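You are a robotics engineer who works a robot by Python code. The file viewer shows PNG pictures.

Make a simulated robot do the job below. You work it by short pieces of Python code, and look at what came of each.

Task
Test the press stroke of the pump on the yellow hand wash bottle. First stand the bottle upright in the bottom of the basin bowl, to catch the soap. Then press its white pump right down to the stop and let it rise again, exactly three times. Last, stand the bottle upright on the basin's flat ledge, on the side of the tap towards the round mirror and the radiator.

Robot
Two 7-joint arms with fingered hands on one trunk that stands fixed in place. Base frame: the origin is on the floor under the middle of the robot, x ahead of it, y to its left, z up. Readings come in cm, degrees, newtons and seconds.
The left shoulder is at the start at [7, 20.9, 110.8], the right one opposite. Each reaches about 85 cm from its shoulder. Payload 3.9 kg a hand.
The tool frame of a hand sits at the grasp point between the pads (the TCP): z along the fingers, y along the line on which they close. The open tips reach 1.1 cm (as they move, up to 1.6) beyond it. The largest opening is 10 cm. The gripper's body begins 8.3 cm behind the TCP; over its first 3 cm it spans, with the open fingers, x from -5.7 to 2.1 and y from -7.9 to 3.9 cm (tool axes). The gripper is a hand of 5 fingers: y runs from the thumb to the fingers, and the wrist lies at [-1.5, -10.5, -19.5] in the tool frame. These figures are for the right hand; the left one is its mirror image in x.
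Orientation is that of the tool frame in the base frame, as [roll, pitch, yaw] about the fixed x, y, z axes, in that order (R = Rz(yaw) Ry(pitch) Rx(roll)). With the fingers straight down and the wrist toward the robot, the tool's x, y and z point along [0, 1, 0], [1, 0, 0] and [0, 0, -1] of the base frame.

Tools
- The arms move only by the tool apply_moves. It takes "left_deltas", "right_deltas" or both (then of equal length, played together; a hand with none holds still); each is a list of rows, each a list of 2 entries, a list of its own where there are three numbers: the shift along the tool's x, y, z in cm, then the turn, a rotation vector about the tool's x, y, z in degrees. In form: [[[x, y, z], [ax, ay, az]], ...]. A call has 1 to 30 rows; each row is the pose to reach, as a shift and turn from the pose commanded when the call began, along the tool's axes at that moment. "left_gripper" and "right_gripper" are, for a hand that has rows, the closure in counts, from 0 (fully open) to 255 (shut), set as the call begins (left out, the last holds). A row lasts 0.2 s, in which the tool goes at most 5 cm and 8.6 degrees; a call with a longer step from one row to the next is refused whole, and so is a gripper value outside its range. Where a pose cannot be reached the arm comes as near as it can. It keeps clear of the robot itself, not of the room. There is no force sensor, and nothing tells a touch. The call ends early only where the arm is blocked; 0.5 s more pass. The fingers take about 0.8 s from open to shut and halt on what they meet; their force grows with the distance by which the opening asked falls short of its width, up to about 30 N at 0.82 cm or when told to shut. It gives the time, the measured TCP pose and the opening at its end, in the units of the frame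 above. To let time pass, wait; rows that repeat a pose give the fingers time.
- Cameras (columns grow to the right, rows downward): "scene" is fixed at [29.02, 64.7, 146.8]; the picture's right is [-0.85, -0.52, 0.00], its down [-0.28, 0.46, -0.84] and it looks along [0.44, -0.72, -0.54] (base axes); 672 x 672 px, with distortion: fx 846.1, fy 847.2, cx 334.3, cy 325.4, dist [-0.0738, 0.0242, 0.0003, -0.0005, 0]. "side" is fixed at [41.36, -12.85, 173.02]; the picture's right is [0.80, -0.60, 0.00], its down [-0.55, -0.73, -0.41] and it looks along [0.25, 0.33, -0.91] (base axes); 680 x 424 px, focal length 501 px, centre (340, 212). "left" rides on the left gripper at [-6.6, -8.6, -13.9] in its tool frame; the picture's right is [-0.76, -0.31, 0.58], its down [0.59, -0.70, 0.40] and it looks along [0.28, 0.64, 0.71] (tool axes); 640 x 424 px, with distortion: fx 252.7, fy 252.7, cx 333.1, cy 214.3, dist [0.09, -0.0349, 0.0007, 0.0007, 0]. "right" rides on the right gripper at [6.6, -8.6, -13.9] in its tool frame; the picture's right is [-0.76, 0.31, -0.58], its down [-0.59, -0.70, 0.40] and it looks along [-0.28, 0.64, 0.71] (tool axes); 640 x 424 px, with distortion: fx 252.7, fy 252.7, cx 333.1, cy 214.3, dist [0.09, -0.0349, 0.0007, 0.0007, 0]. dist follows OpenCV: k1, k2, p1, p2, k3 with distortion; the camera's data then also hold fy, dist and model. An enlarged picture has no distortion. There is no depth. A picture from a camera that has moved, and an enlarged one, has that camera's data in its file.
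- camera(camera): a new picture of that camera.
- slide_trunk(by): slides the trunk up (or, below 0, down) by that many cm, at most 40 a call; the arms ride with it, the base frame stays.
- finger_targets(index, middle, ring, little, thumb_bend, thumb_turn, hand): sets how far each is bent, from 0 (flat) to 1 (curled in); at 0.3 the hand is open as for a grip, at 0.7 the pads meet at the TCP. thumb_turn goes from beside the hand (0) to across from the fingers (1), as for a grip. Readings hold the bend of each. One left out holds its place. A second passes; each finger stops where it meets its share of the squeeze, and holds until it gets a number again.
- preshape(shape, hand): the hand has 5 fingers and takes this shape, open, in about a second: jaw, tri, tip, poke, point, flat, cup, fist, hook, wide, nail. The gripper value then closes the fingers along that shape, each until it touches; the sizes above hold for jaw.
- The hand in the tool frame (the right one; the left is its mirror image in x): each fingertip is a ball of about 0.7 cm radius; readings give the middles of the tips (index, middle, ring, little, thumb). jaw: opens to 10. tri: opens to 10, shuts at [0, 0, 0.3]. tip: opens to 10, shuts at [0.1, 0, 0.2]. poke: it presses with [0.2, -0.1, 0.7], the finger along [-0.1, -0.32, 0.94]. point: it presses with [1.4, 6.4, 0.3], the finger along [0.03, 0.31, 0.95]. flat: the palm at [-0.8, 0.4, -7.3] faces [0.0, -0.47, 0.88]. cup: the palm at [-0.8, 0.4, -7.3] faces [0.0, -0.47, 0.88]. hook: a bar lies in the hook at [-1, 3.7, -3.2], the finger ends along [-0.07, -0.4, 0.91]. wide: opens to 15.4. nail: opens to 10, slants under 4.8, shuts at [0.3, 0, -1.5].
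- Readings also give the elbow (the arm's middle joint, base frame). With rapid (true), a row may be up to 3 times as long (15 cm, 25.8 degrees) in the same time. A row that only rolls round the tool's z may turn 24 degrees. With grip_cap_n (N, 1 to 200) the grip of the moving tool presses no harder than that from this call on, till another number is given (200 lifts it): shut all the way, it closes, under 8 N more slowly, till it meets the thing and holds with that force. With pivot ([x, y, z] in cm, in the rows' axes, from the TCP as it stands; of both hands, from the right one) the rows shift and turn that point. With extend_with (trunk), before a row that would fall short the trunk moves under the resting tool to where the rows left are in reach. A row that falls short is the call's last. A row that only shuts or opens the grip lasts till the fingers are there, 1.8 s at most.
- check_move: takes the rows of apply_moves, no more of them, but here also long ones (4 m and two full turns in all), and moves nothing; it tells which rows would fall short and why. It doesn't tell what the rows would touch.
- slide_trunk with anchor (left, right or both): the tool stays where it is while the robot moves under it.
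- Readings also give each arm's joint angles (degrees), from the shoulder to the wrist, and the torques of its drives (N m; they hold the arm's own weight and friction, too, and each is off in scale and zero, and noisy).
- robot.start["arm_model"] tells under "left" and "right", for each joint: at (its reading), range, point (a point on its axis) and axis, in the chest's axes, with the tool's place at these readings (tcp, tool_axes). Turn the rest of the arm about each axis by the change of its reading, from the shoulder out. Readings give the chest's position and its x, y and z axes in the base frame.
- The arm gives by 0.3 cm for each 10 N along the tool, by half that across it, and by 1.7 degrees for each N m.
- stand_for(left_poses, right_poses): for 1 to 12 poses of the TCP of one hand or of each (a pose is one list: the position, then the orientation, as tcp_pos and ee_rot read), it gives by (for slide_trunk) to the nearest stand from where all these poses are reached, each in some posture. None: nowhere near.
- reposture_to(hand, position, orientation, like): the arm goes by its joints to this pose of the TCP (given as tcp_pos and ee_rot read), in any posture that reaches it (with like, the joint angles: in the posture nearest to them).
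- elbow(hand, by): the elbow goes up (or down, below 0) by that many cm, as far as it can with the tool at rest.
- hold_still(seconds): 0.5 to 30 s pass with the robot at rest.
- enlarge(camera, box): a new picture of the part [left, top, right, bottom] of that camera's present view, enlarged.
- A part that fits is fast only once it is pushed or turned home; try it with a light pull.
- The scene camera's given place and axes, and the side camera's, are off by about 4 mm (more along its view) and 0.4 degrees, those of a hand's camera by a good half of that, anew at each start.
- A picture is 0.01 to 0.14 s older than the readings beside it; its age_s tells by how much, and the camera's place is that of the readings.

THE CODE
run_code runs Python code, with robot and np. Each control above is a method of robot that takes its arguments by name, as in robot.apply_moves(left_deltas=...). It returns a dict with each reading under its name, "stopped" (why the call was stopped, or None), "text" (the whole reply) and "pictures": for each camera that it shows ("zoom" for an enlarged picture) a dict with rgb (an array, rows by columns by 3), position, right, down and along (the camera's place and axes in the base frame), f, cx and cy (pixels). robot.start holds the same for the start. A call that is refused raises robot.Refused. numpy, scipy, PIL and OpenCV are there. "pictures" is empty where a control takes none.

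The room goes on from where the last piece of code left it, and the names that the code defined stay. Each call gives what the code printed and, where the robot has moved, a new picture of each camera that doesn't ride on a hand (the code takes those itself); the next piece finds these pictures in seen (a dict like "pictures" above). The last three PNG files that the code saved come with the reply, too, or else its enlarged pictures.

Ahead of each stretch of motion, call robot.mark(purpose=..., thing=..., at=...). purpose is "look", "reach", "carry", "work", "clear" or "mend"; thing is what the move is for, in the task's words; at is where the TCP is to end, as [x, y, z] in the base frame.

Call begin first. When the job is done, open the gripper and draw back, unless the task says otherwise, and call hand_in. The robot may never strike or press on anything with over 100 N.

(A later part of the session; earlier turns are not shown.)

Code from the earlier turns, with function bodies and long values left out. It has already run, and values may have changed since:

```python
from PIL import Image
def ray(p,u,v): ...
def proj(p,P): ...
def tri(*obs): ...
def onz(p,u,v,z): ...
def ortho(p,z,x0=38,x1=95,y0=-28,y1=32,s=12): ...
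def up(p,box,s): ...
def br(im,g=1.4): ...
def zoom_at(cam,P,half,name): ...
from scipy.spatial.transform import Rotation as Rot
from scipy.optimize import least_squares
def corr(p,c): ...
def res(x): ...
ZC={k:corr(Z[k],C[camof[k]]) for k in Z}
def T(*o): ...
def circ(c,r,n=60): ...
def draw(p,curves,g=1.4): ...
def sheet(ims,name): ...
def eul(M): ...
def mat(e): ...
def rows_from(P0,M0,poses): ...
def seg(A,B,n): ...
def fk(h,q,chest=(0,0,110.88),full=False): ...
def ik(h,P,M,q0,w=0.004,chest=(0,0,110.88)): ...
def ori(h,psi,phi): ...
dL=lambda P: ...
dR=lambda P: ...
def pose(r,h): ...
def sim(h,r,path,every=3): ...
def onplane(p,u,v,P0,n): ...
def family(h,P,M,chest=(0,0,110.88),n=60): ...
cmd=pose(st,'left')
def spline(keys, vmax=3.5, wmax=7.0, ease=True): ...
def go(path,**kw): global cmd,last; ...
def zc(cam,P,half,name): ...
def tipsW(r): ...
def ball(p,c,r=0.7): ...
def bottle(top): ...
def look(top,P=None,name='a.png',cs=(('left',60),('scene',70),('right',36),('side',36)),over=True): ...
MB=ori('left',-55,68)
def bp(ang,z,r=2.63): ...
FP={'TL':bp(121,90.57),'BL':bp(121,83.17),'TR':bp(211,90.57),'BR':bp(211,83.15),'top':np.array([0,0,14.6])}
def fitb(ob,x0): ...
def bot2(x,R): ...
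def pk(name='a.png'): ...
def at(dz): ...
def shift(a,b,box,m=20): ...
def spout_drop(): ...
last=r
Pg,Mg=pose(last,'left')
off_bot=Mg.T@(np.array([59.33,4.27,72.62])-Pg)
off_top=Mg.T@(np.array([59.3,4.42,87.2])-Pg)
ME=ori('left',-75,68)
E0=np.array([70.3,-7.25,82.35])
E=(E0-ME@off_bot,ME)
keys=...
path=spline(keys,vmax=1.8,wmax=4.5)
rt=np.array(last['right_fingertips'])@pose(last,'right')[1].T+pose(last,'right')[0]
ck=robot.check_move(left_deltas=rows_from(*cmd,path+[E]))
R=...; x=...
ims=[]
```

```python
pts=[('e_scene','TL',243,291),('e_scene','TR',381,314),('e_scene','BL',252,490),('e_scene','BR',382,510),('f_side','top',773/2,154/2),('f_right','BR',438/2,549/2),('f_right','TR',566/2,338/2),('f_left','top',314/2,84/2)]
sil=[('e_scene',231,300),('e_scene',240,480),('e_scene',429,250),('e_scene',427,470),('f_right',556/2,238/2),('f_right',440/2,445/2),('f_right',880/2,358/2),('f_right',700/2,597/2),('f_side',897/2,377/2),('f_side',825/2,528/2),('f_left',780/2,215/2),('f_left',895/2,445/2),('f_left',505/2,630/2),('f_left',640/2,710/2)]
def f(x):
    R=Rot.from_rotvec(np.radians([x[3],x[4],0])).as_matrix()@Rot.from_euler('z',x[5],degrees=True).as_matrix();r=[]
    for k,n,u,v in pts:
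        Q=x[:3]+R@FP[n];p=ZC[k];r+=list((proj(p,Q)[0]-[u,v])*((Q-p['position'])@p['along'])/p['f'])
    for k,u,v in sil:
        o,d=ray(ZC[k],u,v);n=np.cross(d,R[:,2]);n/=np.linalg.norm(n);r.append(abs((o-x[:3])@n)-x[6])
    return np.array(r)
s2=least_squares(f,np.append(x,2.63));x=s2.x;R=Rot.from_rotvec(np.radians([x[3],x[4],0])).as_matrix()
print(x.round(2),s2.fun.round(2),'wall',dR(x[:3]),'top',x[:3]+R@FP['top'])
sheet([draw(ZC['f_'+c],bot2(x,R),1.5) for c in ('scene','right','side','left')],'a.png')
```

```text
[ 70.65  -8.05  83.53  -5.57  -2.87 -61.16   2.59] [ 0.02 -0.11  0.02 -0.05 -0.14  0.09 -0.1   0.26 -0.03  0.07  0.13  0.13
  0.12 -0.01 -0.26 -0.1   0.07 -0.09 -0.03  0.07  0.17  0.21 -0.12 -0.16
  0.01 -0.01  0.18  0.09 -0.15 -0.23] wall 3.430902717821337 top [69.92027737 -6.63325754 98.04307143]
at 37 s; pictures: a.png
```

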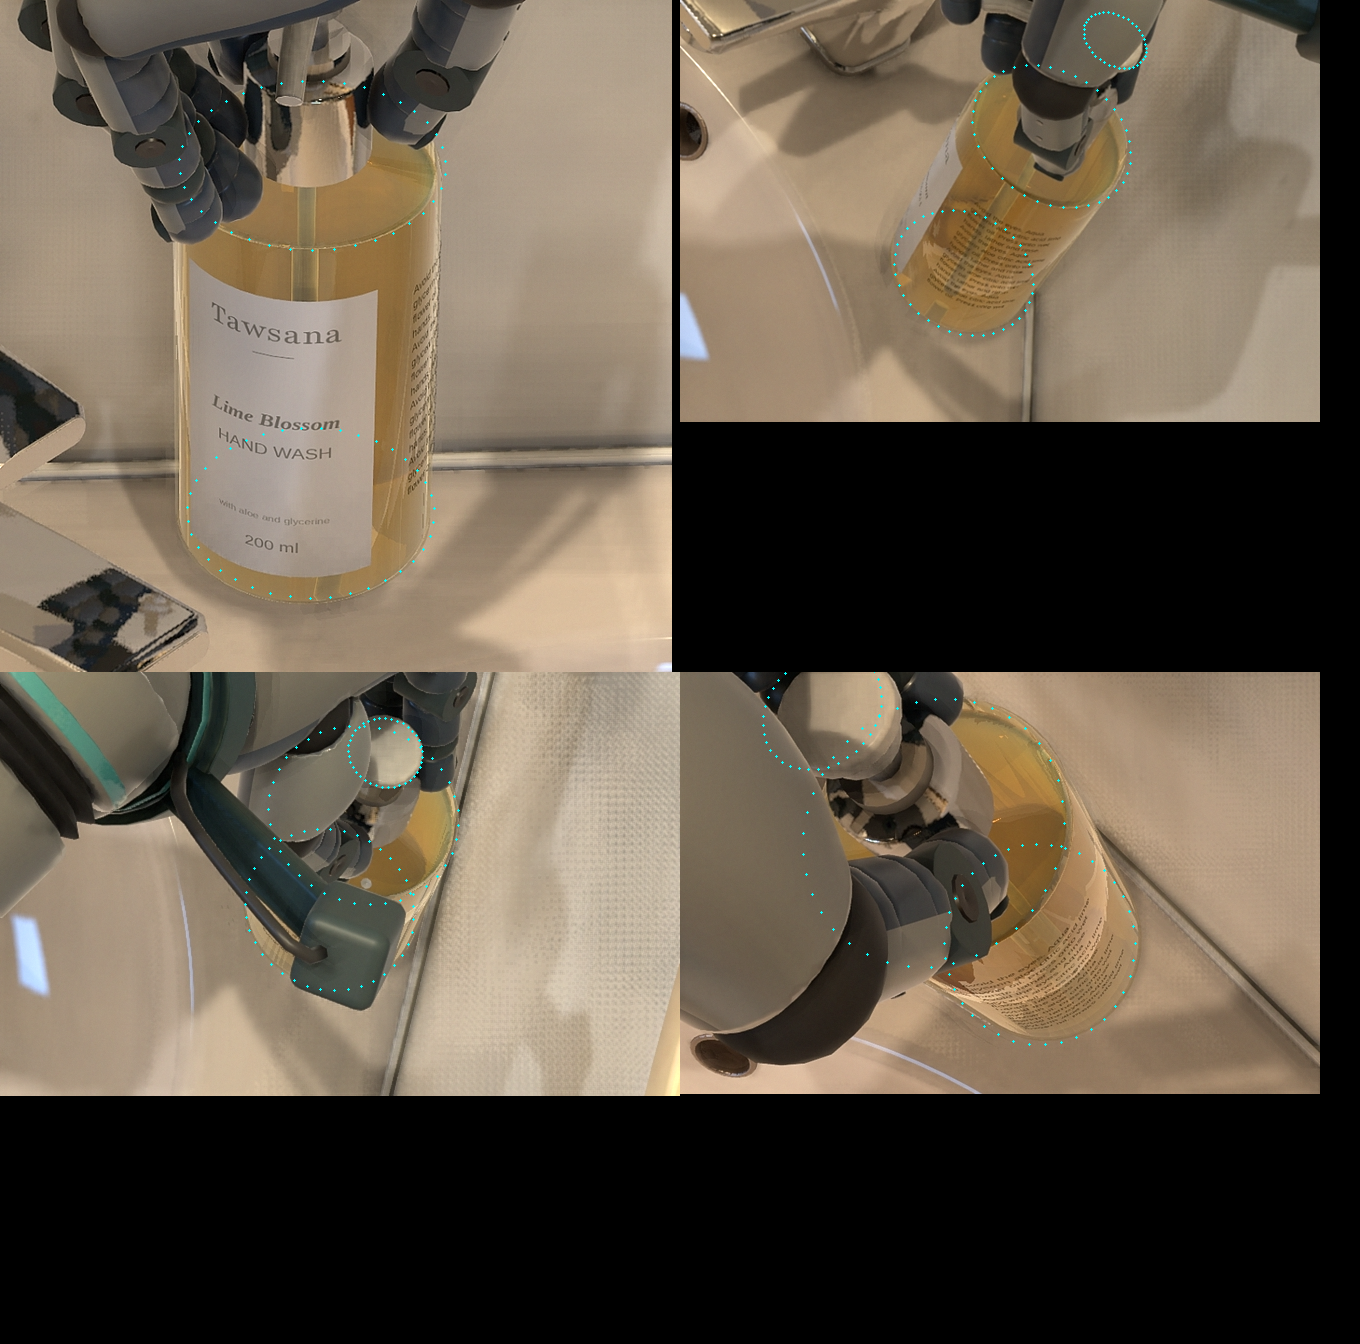

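```python
rv=np.radians([5.3,2.7,0]);base=np.array([70.68,-8.0,83.5]);c0=cmd
def st_pose(fr,b):
    Rc=Rot.from_rotvec(rv*fr).as_matrix();return (np.array(b)+Rc@(c0[0]-base),Rc@c0[1])
path=[st_pose(0.35,[70.55,-7.72,83.35]),st_pose(0.8,[70.37,-7.37,83.05]),st_pose(1,[70.3,-7.25,82.7]),st_pose(1,[70.3,-7.25,82.4]),st_pose(1,[70.3,-7.25,82.22])]
E=path[-1];print(E[0],'cam-wall',dR(E[0]+E[1]@np.array([-6.6,-8.6,-13.9])))
ck=robot.check_move(left_deltas=rows_from(*cmd,path));print(ck['text'])
if 'every row is in reach' in ck['text']:
    r=go(path)
    ims=[]
    for cam,h in (('scene',65),('right',40),('side',36),('left',70)):
        z=zc(cam,[70.3,-7.3,88.5],h,'f_'+cam);ims.append(draw(z,bot2(E0,np.eye(3)),1.5))
    sheet(ims,'a.png')
```

```text
[70.57801192 -7.37413502 93.77636486] cam-wall 4.341762551537878
every row is in reach
left fingertips at the last pose, as now bent (base frame): [[72.1, -7.7, 93.5], [71.8, -5.9, 92.9], [70.7, -4.5, 92.8], [70.5, -2.9, 93.5], [68.7, -7.9, 93.4]]
stopped None t 38.7 tcp [70.59 -7.29 93.79] err [0.01 0.08 0.01] [-0.19 -0.14 -0.2 ] width 1.67
 tips [[-0.69, 1.44, 0.4], [1.1, 1.71, 0.39], [2.82, 0.92, 0.07], [4.23, 1.1, -1.09], [0.02, -1.91, 0.29]] bend [0.64, 0.62, 0.69, 0.68, 0.61, 1.0]
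 q [104.3, 4.8, 67.8, 59.5, -81.7, -63.7, 100.7] tau [18.29, 2.33, 6.85, -2.47, -0.47, 0.03, -0.13] elbow [35.2, 20.38, 117.04] chest [0.04, -0.05, 110.95]
at 39 s; pictures: scene, side, a.png
```

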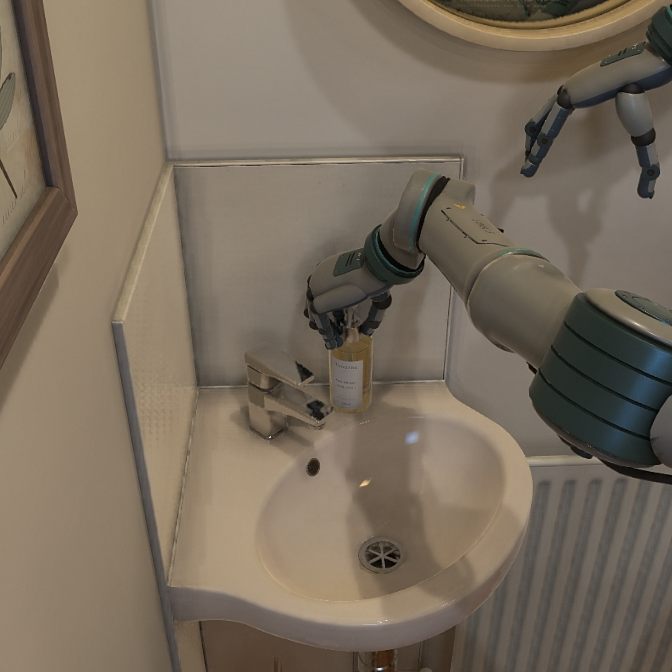

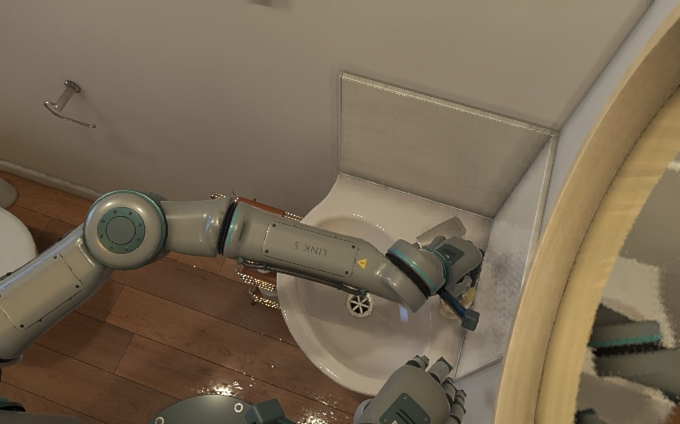

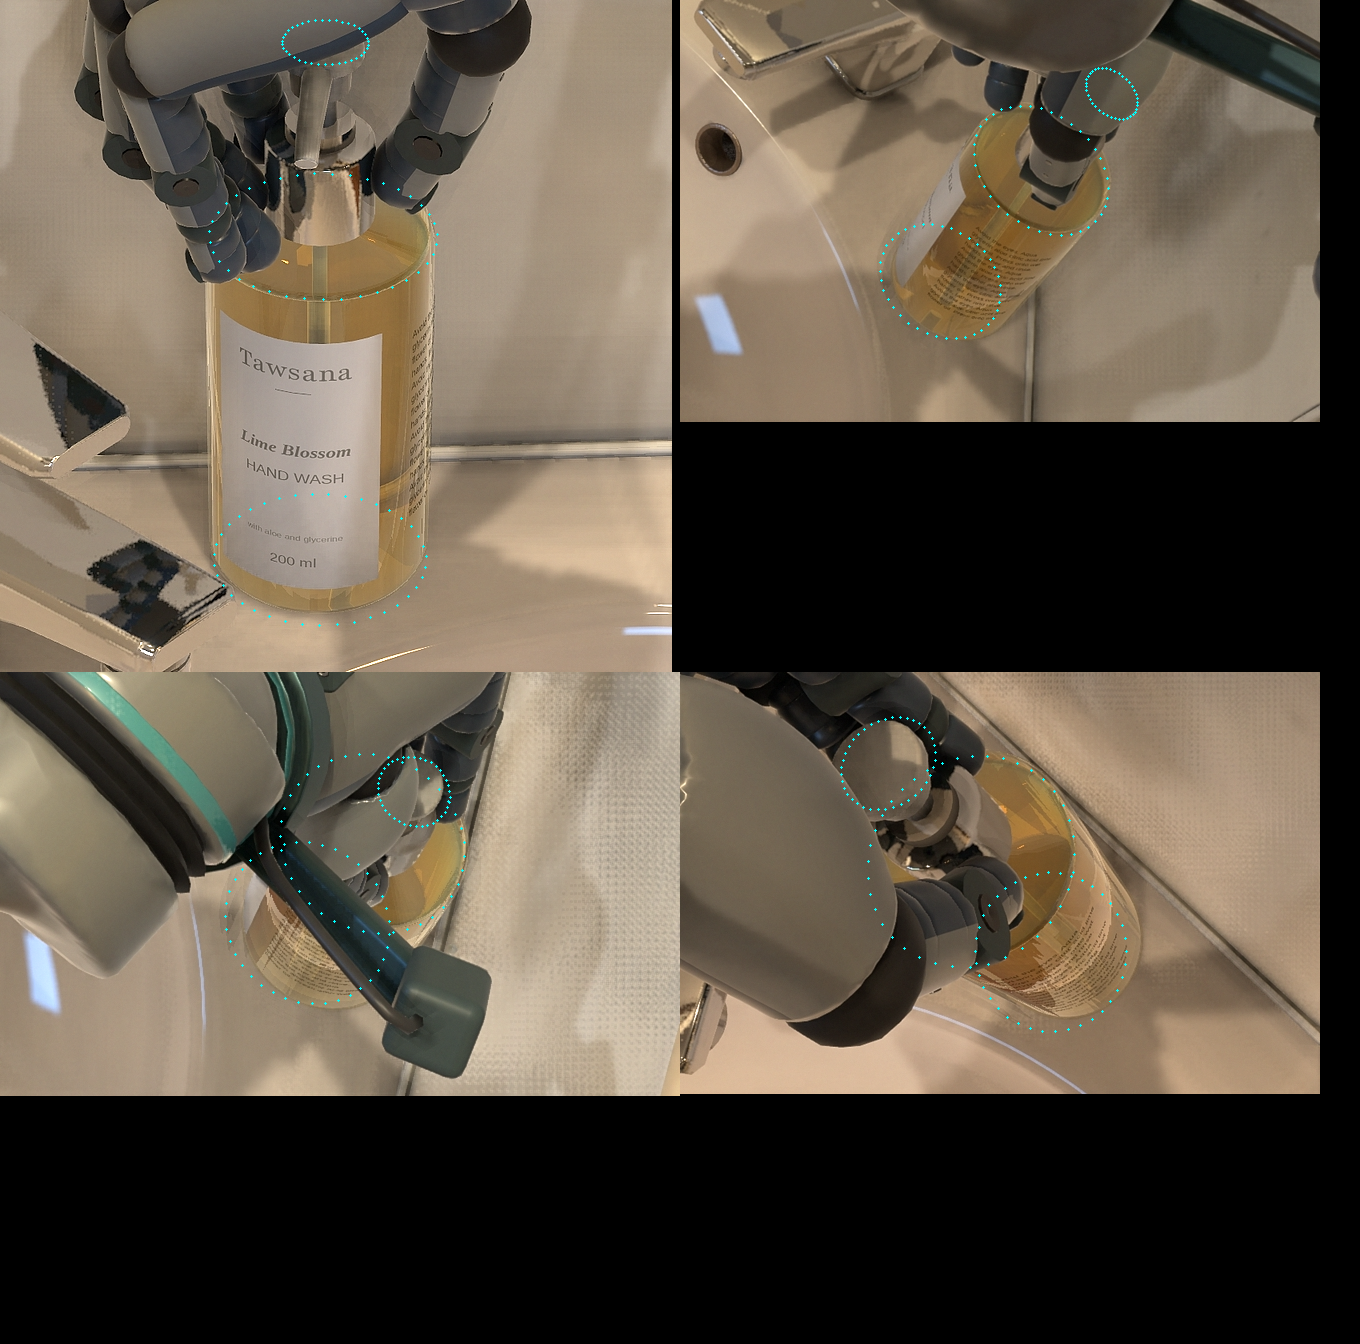

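```python
zt=cmd[1][:,2]
Fin=(np.array([56.0,14.0,106.0]),ori('left',-72,74))
keys=[cmd,(cmd[0]-zt*4,cmd[1]),(cmd[0]-zt*7.5+[-0.5,0.8,0],cmd[1]),(np.array([64,3.5,104]),Fin[1]),Fin]
path=spline(keys,vmax=3.0);print(np.array([p[0] for p in path]).round(1))
ck=robot.check_move(left_deltas=rows_from(*cmd,path));print(ck['text'])
if 'every row is in reach' in ck['text']:
    robot.mark(purpose="clear",thing="yellow hand wash bottle, standing on the ledge",at=Fin[0].tolist())
    r=go([cmd],left_gripper=138)
    r=go(path[:4])  if False else go(path)
    ims=[]
    for cam,h in (('scene',90),('right',55),('side',50),('left',70)):
        z=zc(cam,[70.4,-7.5,89],h,'g_'+cam);ims.append(draw(z,[],1.4))
    sheet(ims,'a.png')
```

```text
[[ 70.6  -7.2  94.8]
 [ 70.4  -6.6  96.8]
 [ 70.1  -5.5  99.5]
 [ 69.4  -4.  101.4]
 [ 68.1  -2.  102.4]
 [ 66.4   0.3 103.2]
 [ 64.6   2.7 103.8]
 [ 62.9   4.9 104.4]
 [ 61.3   7.1 104.9]
 [ 59.6   9.3 105.3]
 [ 57.9  11.6 105.7]
 [ 56.6  13.2 105.9]
 [ 56.   14.  106. ]]
every row is in reach
left fingertips at the last pose, as now bent (base frame): [[57.6, 13.7, 105.7], [57.3, 15.5, 105.2], [56.0, 16.8, 105.1], [55.7, 18.5, 105.8], [54.2, 13.4, 105.6]]
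stopped None t 40.0 tcp [70.38 -7.3  93.66] err [-0.2   0.07 -0.12] [-0.34  0.02 -0.25] width 4.51
 tips [[-0.57, 2.97, 0.44], [1.09, 2.99, 0.37], [2.8, 3.09, 0.07], [4.23, 3.25, -1.25], [-0.03, -3.11, 0.34]] bend [0.51, 0.51, 0.51, 0.52, 0.53, 1.0]
 q [104.3, 4.7, 67.8, 59.4, -81.6, -63.7, 100.7] tau [19.74, 2.13, 7.34, -2.83, -0.59, 0.23, -0.12] elbow [35.39, 20.63, 116.89] chest [0.06, -0.05, 110.94]
stopped None t 43.0 tcp [ 55.93  14.02 105.92] err [-0.07  0.02 -0.08] [ 0.03 -0.09 -0.07] width 4.48
 tips [[-0.57, 2.97, 0.44], [1.09, 2.99, 0.37], [2.8, 3.09, 0.07], [4.23, 3.25, -1.25], [-0.03, -3.11, 0.34]] bend [0.52, 0.52, 0.51, 0.52, 0.53, 1.0]
 q [131.5, 54.9, 65.9, 113.7, -75.3, -80.0, 106.5] tau [12.56, -2.8, 9.14, -3.45, -0.59, 0.08, -0.14] elbow [21.81, 42.72, 122.19] chest [0.11, -0.04, 110.86]
at 43 s; pictures: scene, side, a.png
```

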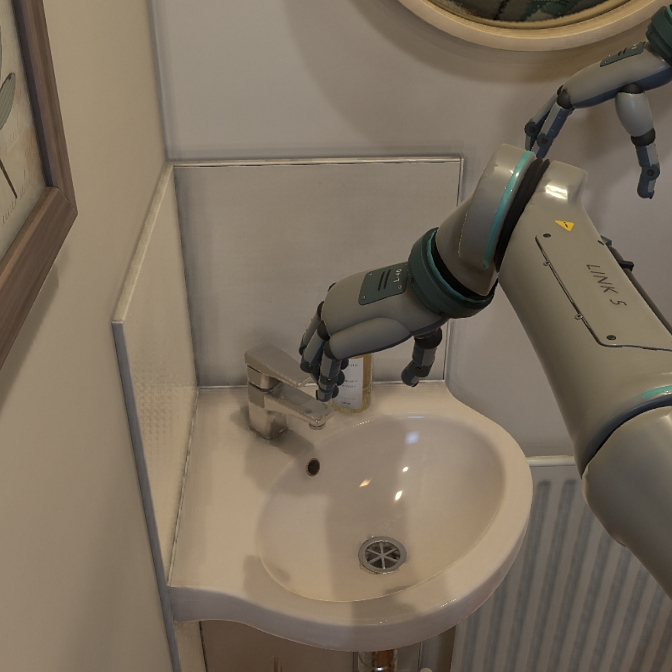

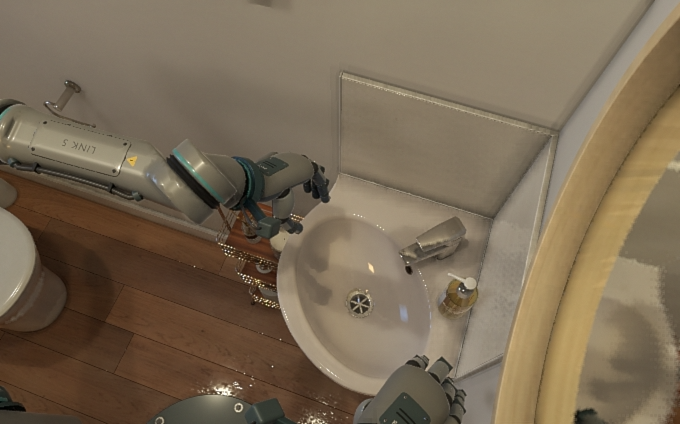

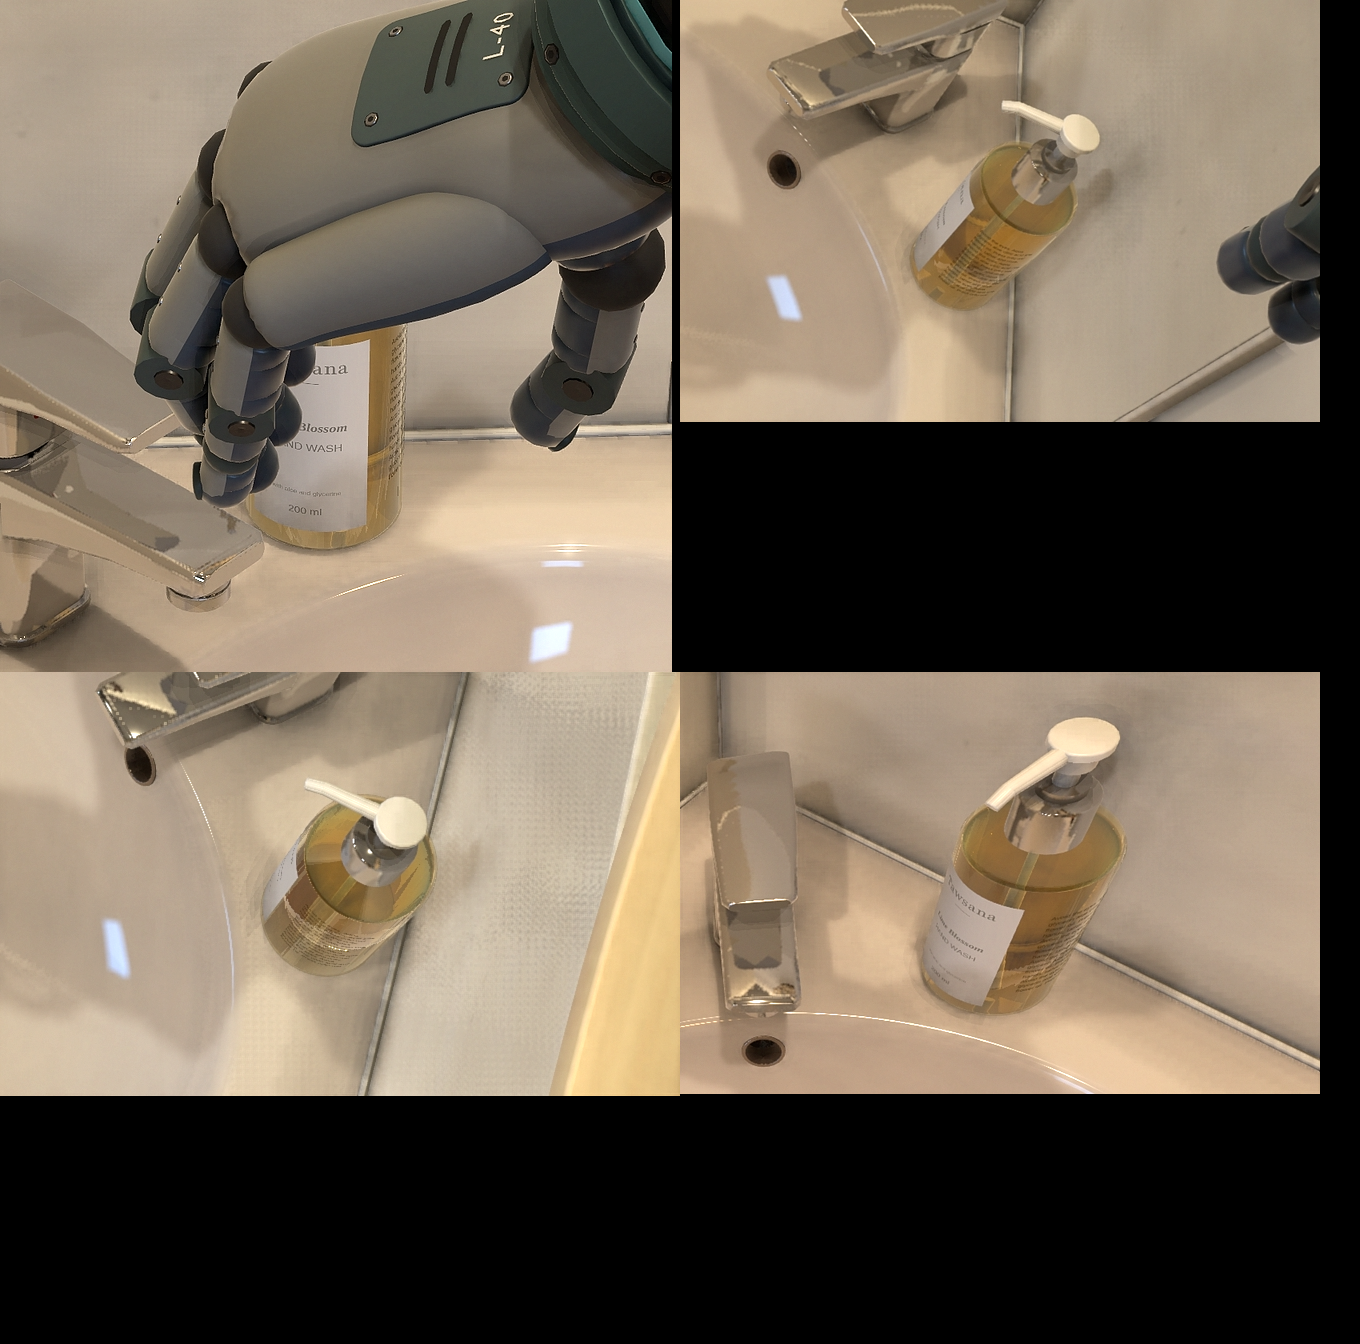

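```python
print('top',tri((ZC['g_right'],1081-680,132),(ZC['g_side'],402,821-672),(ZC['g_left'],1084-680,736-672)))
x,R=fitb([('g_scene','TR',369,342),('g_scene','BR',367,524),('g_side','top',402,821-672),('g_right','top',1081-680,132),('g_right','BR',917-680,269),('g_left','top',1084-680,736-672),('g_left','TR',1024-680,909-672),('g_left','BR',981-680,1005-672)],np.array([70.4,-7.5,82.35,0,0,-60.]))
print('wall',dR(x[:3]))
sheet([draw(ZC['g_'+c],bot2(np.array([x[0],x[1],82.35]),np.eye(3)),1.4) for c in ('scene','right','side','left')],'a.png')
```

```text
top (array([70.65, -7.73, 96.93]), [0.08, 0.04, 0.04])
base [70.57 -7.73 82.4 ] tilt [-0.02  0.16] yaw -60.4 top [70.61 -7.72 97.  ] res [-0.8 -3.5 -1.9  1.5 -1.7  0.1  1.7 -0.4  1.5  2.4  0.   0.6 -0.4  0.9
  0.1  2.4]
wall 3.747865679385131
at 43 s; pictures: a.png
```

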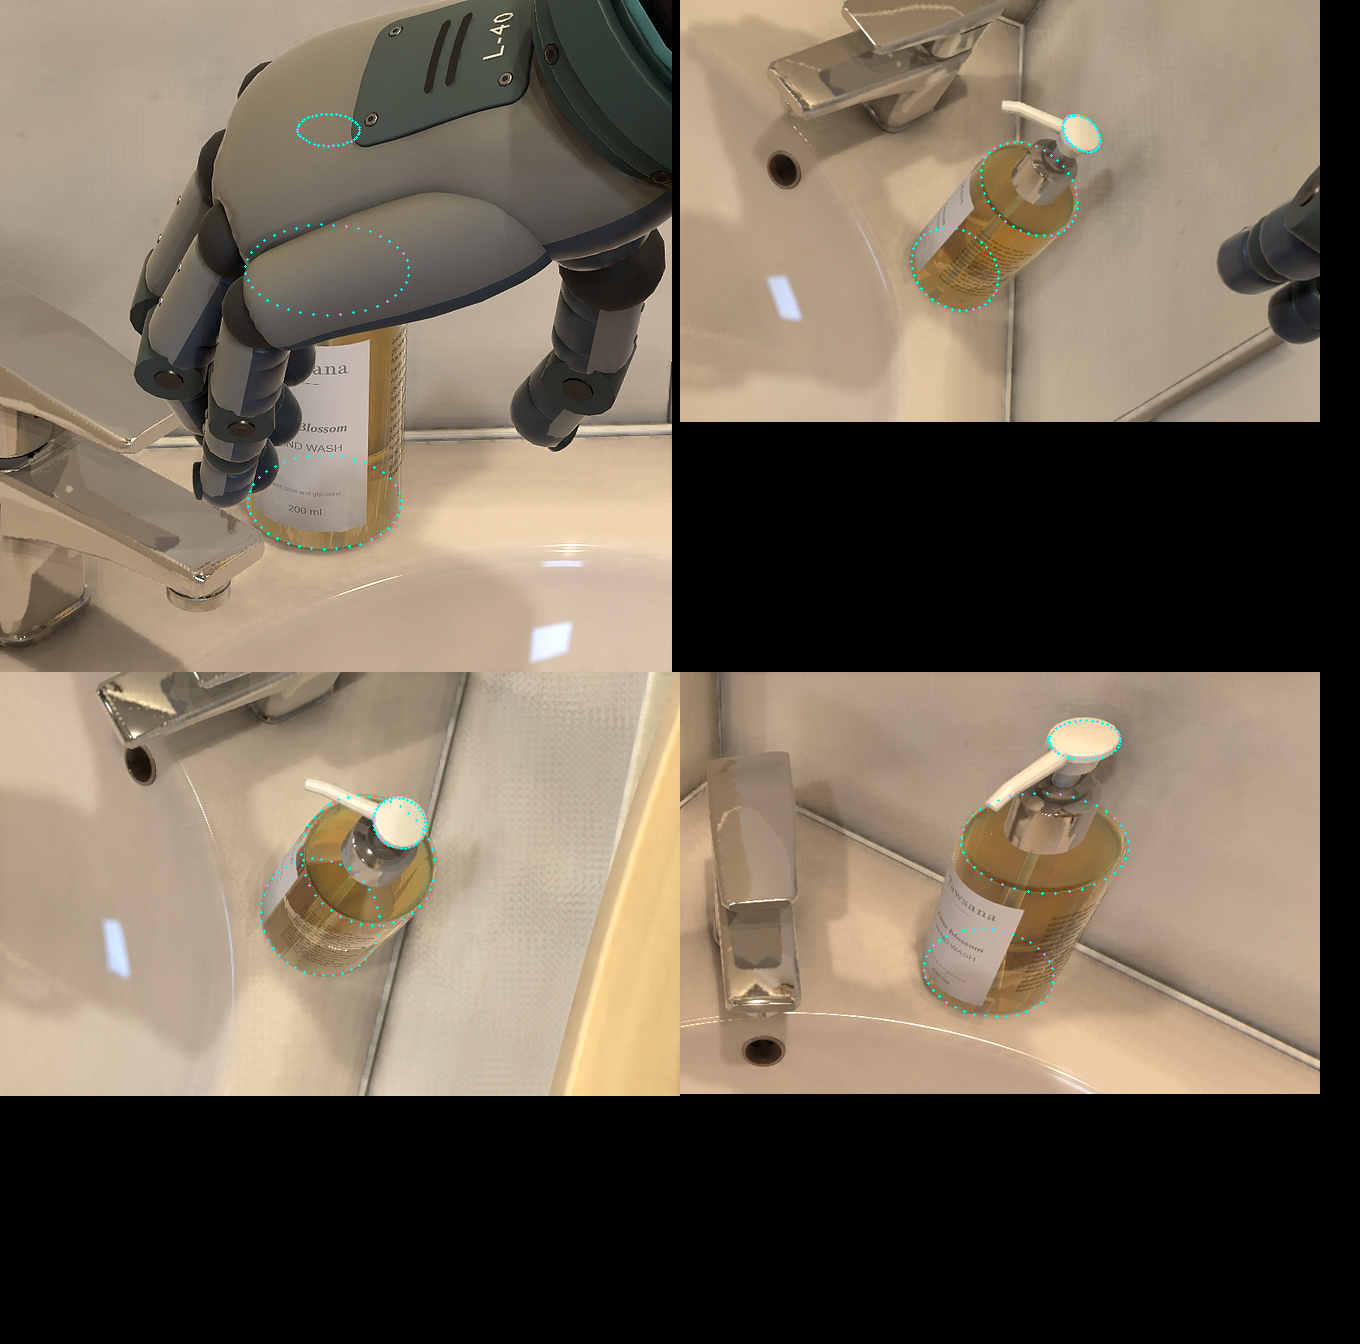

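Request:
hand_in()

```text
Handed in.
```

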